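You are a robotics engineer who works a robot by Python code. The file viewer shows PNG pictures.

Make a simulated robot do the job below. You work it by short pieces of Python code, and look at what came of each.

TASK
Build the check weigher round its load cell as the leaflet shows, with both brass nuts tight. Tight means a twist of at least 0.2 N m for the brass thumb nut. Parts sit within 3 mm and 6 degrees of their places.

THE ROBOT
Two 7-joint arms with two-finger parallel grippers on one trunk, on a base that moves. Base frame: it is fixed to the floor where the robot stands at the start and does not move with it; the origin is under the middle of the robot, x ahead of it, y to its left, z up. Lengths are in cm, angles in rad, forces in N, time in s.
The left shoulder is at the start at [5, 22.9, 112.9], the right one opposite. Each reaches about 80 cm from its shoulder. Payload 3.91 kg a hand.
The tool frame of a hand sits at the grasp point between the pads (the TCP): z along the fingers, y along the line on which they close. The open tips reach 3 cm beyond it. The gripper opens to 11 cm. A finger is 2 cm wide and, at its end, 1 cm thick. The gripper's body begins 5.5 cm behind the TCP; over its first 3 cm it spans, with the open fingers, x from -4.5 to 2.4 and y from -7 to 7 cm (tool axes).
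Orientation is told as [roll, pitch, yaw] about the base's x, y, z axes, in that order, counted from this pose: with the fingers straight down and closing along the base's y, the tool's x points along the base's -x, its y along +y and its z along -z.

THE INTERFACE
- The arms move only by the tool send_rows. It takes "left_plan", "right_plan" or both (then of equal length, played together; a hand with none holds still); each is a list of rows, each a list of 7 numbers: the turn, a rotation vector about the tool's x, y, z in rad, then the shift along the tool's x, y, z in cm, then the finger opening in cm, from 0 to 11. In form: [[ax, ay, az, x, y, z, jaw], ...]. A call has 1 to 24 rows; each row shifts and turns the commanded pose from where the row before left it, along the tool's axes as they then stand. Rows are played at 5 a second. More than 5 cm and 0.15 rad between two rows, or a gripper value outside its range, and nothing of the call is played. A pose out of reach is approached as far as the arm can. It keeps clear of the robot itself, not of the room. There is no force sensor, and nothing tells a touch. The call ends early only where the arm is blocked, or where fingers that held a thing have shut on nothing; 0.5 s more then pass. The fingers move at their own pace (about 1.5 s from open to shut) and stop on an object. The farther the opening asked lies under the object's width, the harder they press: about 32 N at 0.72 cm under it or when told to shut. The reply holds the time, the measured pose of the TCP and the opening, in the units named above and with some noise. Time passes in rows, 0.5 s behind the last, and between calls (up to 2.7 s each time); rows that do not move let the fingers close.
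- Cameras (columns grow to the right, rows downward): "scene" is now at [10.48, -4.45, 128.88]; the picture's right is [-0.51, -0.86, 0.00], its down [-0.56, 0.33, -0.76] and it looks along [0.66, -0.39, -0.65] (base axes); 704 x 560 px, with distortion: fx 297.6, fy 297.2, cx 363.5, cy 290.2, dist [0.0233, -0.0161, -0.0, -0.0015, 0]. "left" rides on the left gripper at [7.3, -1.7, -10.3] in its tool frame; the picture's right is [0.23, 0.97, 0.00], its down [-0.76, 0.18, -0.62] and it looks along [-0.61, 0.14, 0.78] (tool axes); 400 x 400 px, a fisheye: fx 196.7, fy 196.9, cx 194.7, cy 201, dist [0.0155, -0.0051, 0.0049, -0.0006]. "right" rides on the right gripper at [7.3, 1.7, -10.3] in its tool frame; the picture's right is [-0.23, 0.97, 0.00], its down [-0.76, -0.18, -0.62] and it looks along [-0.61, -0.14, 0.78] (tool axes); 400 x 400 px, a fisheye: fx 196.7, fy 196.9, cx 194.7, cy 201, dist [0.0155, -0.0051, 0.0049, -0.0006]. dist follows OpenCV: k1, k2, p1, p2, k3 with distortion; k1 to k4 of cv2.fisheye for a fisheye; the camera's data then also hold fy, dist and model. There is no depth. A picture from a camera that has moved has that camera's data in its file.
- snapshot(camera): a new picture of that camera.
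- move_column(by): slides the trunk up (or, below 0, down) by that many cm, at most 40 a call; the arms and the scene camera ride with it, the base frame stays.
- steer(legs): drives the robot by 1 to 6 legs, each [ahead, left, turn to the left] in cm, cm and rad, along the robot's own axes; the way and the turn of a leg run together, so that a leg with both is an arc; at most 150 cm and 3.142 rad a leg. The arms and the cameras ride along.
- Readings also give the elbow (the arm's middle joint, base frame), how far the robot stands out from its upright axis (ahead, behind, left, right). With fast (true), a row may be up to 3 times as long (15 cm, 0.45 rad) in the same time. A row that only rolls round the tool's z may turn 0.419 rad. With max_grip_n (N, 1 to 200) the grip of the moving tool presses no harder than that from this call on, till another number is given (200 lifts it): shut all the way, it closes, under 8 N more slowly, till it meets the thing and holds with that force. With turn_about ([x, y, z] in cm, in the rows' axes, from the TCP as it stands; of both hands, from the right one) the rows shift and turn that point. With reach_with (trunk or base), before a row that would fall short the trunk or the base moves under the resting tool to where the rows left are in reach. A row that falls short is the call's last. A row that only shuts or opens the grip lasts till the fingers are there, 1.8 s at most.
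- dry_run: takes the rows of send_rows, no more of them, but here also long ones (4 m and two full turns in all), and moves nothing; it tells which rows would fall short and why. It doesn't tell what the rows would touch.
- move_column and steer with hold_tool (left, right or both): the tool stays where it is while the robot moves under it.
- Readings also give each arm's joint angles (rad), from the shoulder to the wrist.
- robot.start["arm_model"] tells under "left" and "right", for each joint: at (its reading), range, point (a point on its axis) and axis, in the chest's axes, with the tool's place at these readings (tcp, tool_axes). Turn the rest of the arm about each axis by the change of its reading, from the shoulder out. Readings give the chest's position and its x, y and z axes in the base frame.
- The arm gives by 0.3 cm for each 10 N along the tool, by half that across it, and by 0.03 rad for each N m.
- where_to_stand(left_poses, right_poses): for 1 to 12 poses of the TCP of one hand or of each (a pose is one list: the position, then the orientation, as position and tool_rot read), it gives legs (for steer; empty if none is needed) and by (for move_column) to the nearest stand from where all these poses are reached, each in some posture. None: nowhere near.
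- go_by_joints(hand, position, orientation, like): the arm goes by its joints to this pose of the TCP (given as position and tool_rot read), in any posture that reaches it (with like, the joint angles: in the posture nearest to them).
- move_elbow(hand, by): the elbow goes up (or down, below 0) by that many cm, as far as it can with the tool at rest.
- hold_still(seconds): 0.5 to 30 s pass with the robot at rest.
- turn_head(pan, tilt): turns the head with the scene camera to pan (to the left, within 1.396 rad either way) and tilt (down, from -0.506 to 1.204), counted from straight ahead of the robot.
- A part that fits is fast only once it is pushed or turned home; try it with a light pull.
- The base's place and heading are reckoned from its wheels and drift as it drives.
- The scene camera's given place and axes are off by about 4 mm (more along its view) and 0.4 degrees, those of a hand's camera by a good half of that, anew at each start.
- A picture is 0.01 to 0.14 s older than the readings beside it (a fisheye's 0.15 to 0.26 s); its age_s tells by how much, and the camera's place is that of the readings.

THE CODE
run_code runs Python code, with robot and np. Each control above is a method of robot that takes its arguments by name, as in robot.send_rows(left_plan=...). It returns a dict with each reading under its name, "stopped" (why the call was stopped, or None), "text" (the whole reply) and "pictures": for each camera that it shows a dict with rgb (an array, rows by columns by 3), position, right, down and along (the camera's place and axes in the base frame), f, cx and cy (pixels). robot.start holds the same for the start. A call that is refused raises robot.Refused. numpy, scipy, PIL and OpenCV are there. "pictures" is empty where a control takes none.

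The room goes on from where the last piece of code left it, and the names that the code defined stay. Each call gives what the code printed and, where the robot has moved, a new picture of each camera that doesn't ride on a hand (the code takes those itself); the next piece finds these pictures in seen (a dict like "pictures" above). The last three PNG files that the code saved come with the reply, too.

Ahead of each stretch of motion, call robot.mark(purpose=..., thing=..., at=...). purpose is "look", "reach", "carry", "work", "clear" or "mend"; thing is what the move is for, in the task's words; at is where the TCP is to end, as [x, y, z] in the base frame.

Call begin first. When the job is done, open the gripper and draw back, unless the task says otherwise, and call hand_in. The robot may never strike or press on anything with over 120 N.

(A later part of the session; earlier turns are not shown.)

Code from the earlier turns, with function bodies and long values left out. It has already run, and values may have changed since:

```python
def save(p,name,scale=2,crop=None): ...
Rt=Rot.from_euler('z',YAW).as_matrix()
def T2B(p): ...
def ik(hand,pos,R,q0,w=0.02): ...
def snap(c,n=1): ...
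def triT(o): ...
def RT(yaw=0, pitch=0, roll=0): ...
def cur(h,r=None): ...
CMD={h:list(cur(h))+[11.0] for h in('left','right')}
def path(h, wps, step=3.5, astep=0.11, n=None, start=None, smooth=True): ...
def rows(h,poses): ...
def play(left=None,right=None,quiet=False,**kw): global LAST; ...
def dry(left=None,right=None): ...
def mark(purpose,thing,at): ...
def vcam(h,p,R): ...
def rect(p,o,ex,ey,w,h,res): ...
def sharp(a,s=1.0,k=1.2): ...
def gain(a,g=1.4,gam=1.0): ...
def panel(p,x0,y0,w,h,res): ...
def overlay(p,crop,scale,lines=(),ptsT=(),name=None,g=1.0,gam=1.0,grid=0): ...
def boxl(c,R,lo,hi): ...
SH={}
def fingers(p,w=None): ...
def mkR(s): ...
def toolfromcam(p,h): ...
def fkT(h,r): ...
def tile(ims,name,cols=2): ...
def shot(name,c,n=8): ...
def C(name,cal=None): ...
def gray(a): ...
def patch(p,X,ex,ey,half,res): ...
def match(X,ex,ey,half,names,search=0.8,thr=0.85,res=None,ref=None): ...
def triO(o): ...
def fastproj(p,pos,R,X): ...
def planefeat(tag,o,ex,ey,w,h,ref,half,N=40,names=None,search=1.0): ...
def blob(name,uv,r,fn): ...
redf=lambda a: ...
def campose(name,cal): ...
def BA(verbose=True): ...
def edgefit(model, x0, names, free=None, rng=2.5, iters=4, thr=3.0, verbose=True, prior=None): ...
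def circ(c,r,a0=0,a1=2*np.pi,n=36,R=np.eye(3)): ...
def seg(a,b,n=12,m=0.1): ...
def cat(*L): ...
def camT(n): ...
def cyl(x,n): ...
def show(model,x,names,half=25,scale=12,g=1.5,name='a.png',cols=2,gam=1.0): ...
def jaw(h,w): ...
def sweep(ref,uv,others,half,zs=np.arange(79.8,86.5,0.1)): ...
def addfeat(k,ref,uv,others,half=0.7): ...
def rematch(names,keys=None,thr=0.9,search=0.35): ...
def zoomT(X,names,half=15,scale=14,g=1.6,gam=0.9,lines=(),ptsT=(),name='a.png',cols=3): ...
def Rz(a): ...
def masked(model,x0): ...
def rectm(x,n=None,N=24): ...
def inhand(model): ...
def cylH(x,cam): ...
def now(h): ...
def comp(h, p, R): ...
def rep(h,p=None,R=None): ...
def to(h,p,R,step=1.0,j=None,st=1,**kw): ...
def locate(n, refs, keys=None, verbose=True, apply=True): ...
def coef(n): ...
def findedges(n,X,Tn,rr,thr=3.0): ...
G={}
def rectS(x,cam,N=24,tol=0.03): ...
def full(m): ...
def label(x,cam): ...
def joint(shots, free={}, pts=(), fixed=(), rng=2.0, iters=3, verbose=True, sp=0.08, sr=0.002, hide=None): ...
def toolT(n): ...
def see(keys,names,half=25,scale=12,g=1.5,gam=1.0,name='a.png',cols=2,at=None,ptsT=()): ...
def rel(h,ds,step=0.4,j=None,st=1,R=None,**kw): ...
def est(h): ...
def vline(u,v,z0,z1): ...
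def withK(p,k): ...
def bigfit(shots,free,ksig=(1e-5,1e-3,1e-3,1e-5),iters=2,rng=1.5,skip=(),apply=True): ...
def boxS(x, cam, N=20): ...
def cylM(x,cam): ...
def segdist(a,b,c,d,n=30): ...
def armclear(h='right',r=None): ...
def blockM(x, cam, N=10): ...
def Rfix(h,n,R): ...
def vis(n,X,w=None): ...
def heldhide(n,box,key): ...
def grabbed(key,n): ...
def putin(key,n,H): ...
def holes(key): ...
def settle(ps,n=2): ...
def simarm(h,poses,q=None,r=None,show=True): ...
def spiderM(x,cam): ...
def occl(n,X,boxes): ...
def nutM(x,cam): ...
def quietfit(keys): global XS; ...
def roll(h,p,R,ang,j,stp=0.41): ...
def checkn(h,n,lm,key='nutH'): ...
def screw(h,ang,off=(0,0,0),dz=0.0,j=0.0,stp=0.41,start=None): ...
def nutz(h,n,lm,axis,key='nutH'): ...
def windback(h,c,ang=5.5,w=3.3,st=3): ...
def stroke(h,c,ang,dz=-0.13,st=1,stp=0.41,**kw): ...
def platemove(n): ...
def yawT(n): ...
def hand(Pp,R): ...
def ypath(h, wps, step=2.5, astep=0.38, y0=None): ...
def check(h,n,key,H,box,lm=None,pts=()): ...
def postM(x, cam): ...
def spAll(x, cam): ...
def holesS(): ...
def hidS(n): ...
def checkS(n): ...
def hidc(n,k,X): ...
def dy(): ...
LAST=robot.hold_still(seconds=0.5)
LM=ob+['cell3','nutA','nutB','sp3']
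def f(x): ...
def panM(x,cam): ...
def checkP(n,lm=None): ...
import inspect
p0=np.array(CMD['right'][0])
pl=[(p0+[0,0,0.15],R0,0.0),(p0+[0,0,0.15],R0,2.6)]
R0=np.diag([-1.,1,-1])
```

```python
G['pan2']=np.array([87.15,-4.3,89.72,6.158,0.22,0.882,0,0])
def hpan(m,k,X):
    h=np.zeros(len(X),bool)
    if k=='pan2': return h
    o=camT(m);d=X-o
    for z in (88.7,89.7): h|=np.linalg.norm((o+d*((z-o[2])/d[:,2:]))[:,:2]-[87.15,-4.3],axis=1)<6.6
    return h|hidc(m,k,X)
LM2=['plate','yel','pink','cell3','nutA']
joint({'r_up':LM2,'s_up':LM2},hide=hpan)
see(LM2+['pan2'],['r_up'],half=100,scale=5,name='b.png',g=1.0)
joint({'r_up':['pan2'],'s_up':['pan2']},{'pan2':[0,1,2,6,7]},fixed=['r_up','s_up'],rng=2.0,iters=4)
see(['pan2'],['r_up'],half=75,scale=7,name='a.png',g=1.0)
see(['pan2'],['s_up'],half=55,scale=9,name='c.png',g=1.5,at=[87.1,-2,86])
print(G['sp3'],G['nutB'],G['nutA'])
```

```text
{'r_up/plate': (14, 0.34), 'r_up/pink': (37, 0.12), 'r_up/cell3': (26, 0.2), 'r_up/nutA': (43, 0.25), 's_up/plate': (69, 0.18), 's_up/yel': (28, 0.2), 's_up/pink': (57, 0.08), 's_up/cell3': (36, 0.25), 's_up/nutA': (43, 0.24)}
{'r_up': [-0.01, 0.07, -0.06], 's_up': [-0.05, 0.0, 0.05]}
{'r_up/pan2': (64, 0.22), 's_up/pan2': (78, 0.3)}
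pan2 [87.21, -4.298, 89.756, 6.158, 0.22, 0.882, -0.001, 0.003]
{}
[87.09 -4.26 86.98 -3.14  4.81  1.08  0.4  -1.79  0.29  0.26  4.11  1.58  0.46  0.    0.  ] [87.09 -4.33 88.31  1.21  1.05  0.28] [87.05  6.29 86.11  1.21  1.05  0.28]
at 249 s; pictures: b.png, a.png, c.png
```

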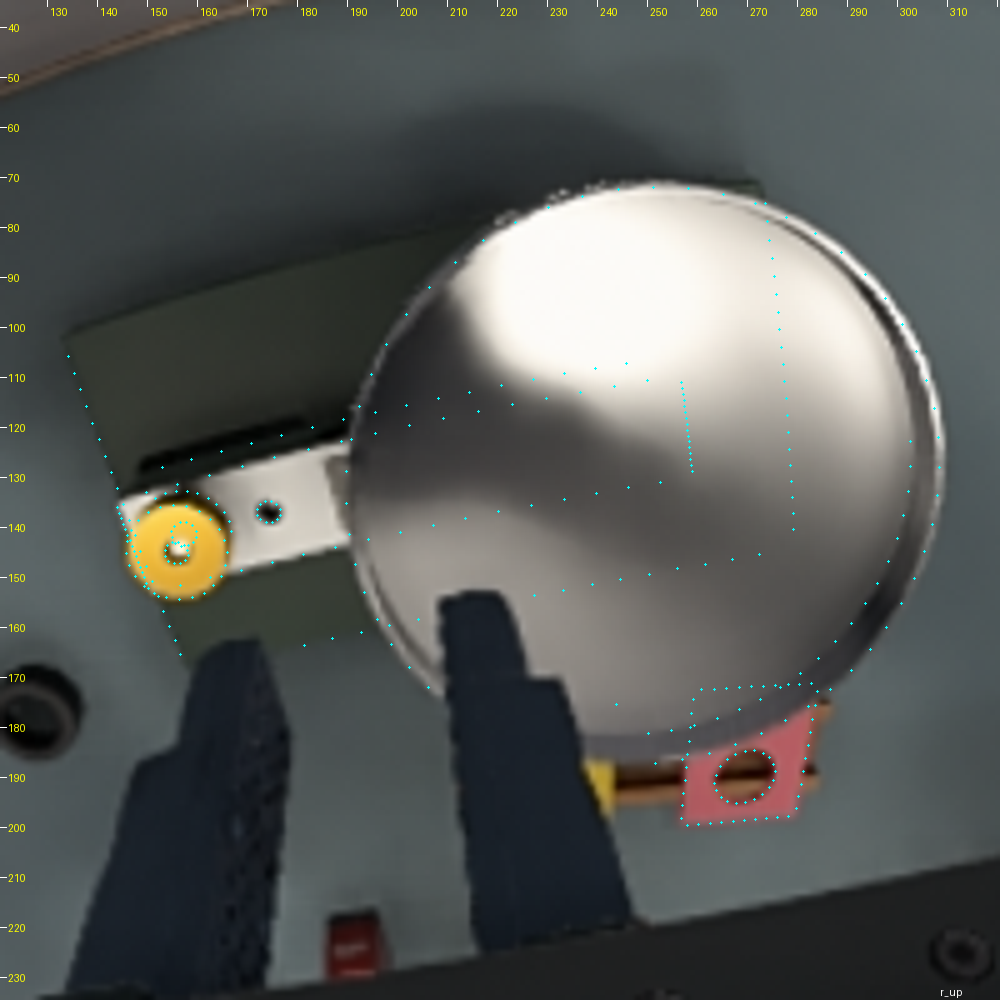

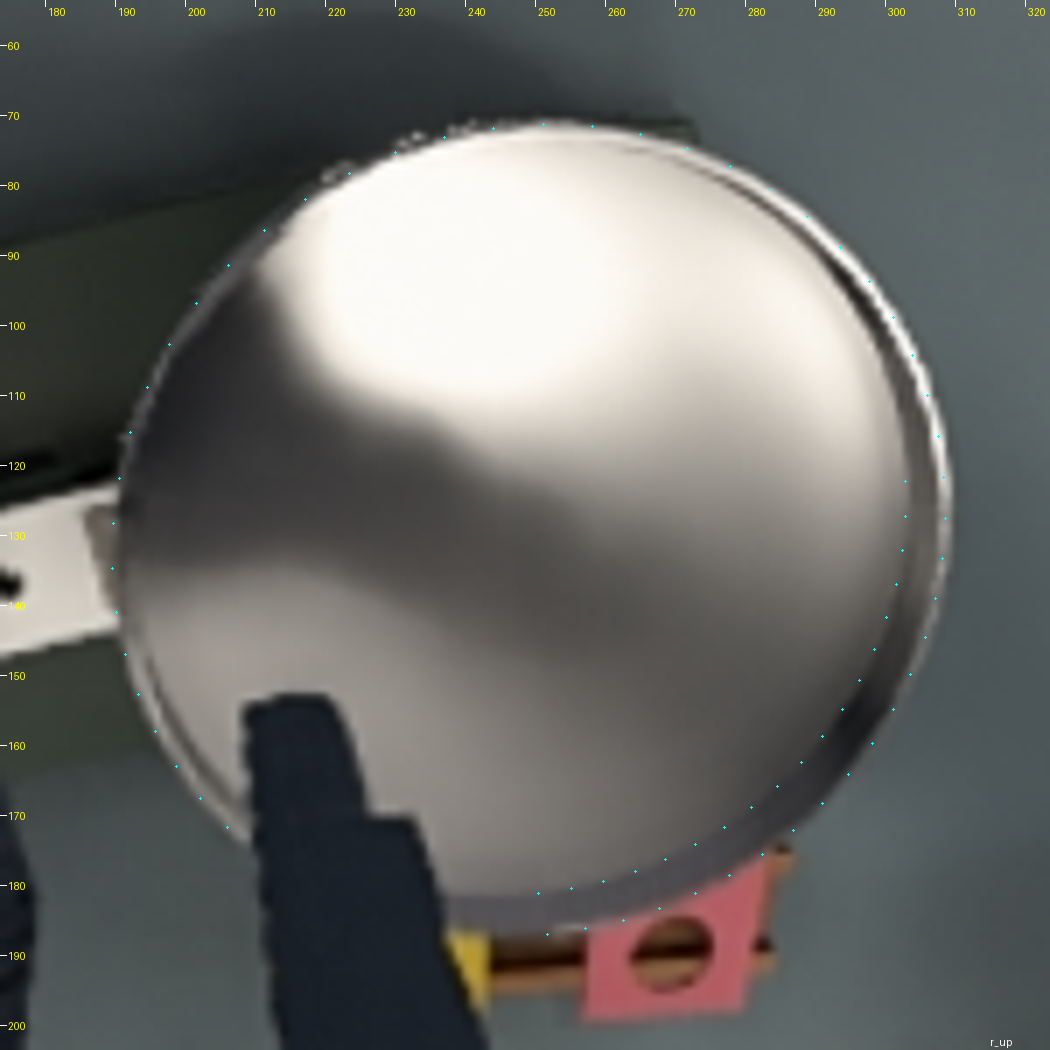

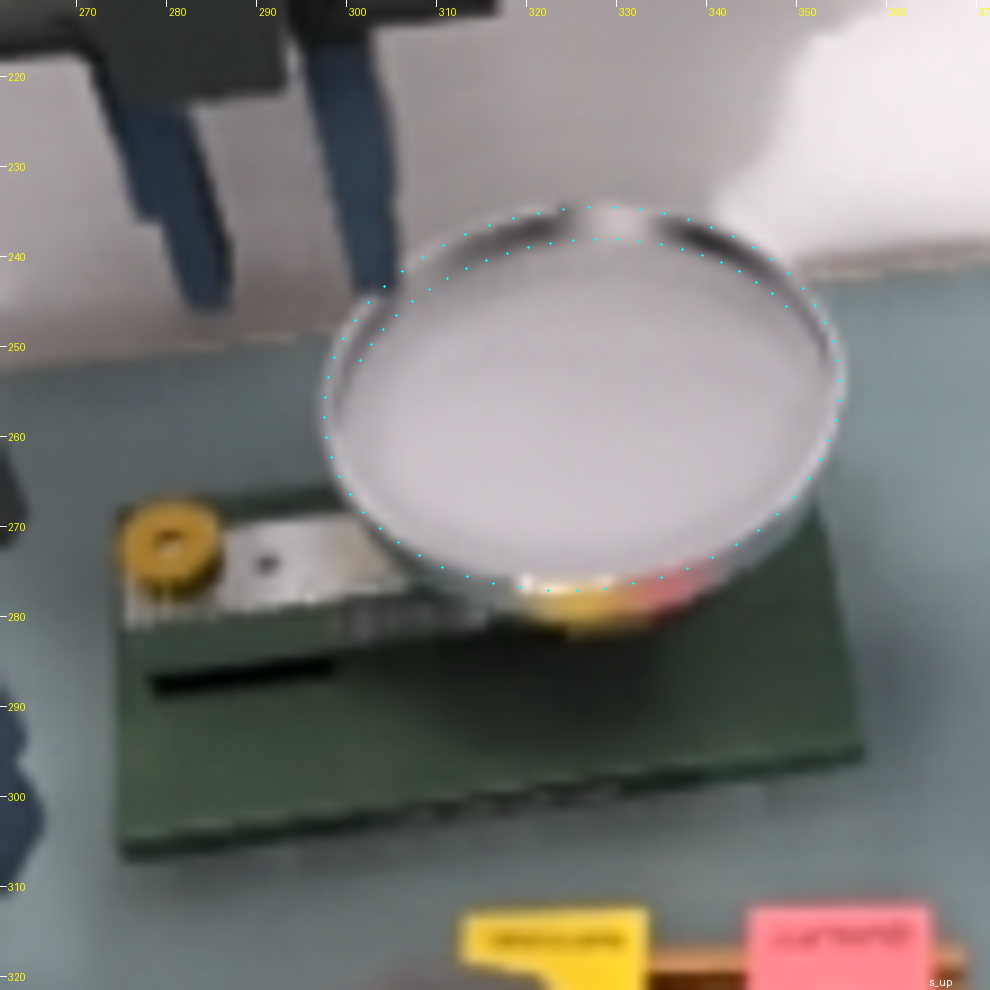

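```python
PB=path('right',[([77,-8,101],None,6.0)],step=2.5)
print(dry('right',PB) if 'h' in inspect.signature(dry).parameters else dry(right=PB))
```

```text
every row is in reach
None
at 249 s; pictures: scene
```

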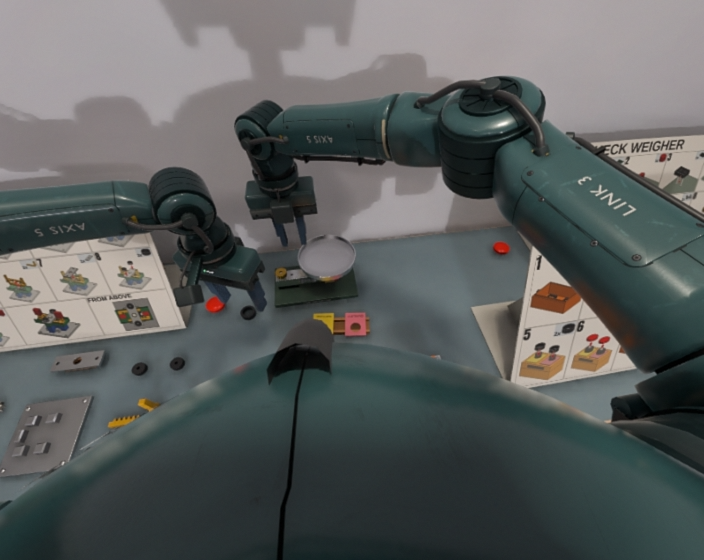

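```python
PB=path('right',[([76,-12,100],None,6.0)],step=2.8)
simarm('right',PB)
q=np.array(LAST['right_joint angles']);Cm=np.array(LAST['chest axes']).T;cl=[]
for p_,R_,j_ in PB:
    q,e=ik('right',Cm.T@(T2B(p_)-LAST['chest position']),Cm.T@Rt@R_,q,w=0.05);rr=dict(LAST);rr['right_joint angles']=q;cl.append(min(armclear('right',rr)))
if min(cl)>11:
    mark('clear','pan',[76,-12,100])
    play(right=PB)
    shot('r_end','right');shot('s_end','scene');shot('r_end','right')
    save(SH['r_end'],'r.png',2);print(armclear())
    see(['pan2'],['s_end'],half=55,scale=9,name='c.png',g=1.5,at=[87.1,-2,86])
```

```text
q [ 1.78  0.45 -1.95  1.81 -1.45  1.25  1.31] maxerr 0.0 min clear [20.5 19.8]
right at [ 75.99 -11.98  99.86] err [-0.01  0.02 -0.14] rerr [0.002, -0.002, -0.001] w 5.98 elbow [ 66.77 -38.71 128.73] q [1.798, 0.436, -1.977, 1.819, -1.44, 1.225, 1.316] chest [ 33.54  -4.26 122.94]
[np.float64(22.8), np.float64(20.0)]
at 251 s; pictures: scene, r.png, c.png
```

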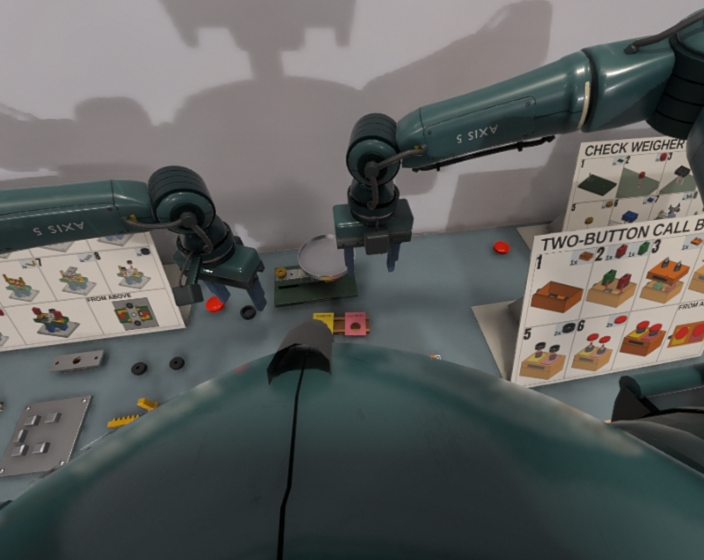

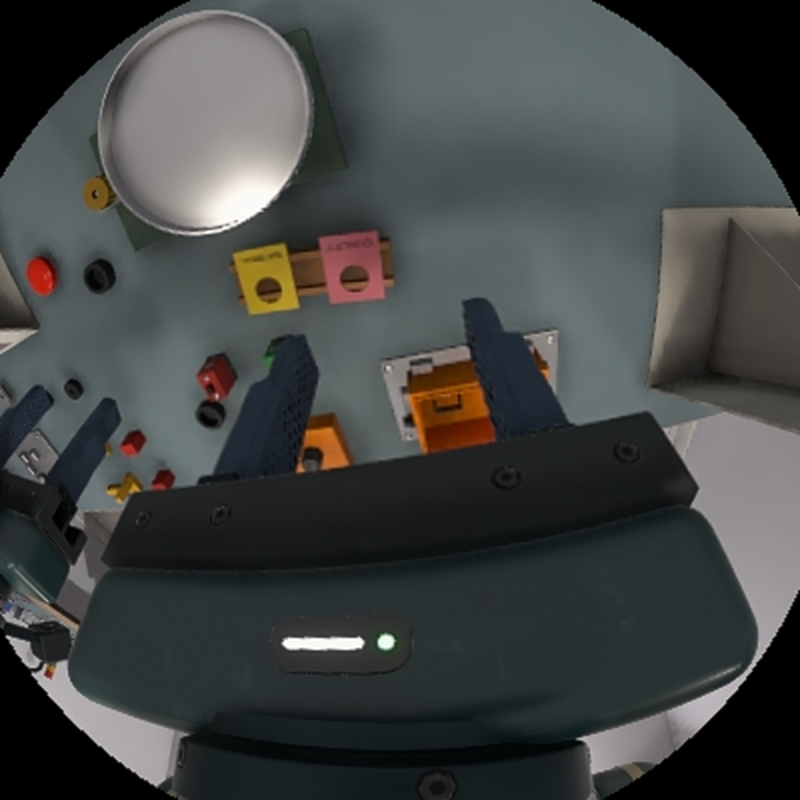

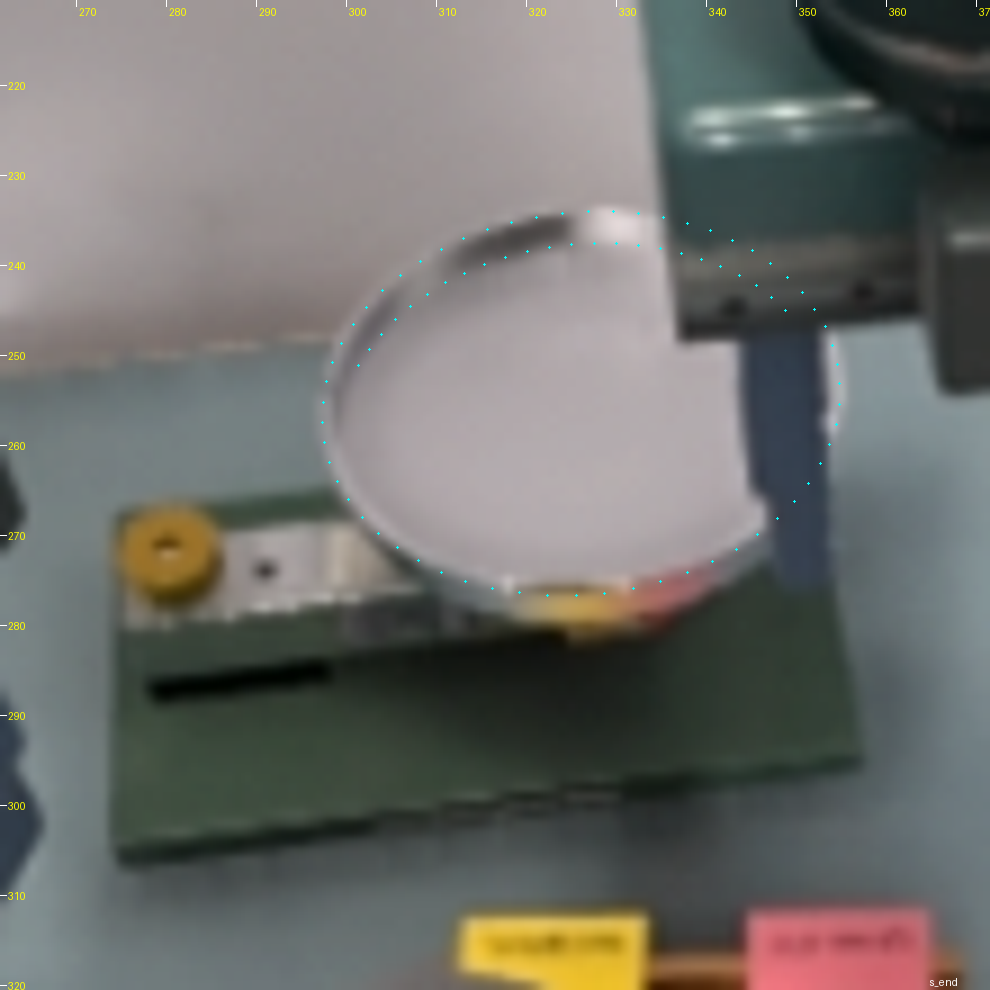

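```python
shot('r_end','right')
joint({'r_end':['plate','yel','pink','nutA']},hide=hpan,rng=2.5)
joint({'r_end':['pan2'],'r_up':['pan2'],'s_up':['pan2']},{'pan2':[0,1,2,6,7]},fixed=['r_end','r_up','s_up'],rng=2.0,iters=4)
joint({'r_end':['pan2']},{'pan2':[0,1,2]},fixed=['r_end'],rng=2.0,iters=4)
see(['pan2','nutA','yel','pink'],['r_end'],half=90,scale=5,name='a.png',g=1.2)
```

```text
{'r_end/plate': (18, 0.23), 'r_end/yel': (60, 0.16), 'r_end/pink': (60, 0.18), 'r_end/nutA': (32, 0.23)}
{'r_end': [-0.07, 0.04, 0.12]}
{'r_end/pan2': (64, 0.27), 'r_up/pan2': (64, 0.28), 's_up/pan2': (78, 0.29)}
pan2 [87.211, -4.311, 89.763, 6.158, 0.22, 0.882, 0.004, 0.006]
{}
{'r_end/pan2': (66, 0.34)}
pan2 [87.209, -4.339, 89.83, 6.158, 0.22, 0.882, 0.004, 0.006]
{}
at 251 s; pictures: a.png
```

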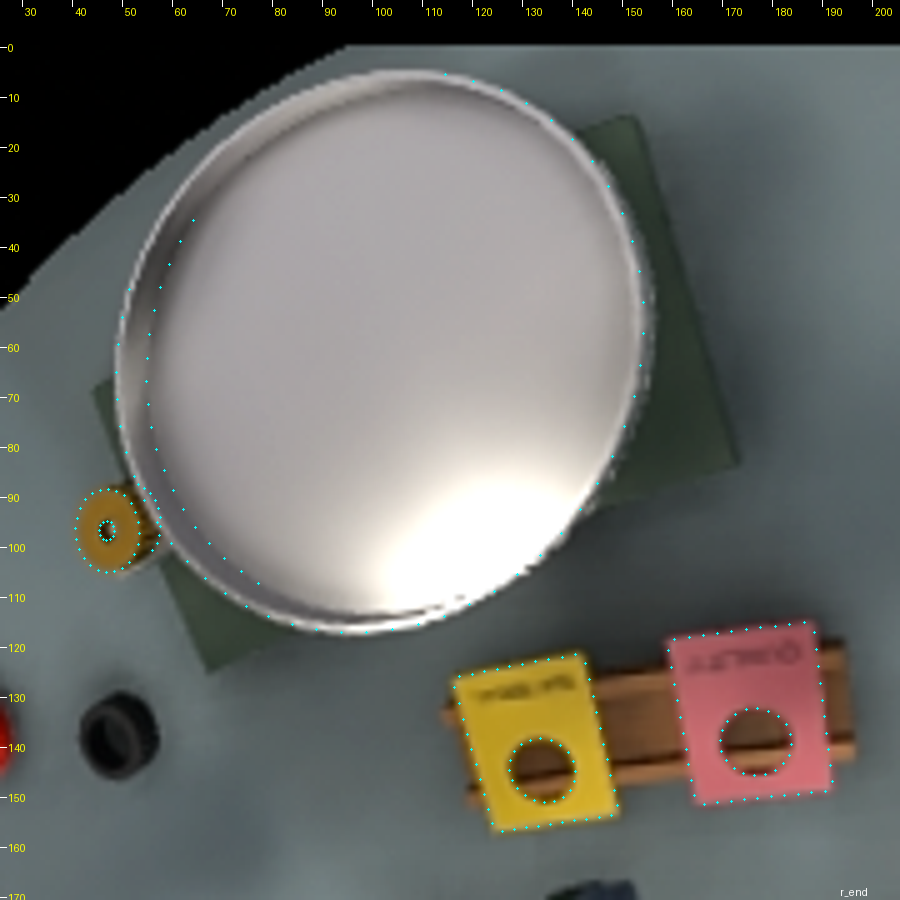

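Request:
hand_in()

```text
Handed in.
```

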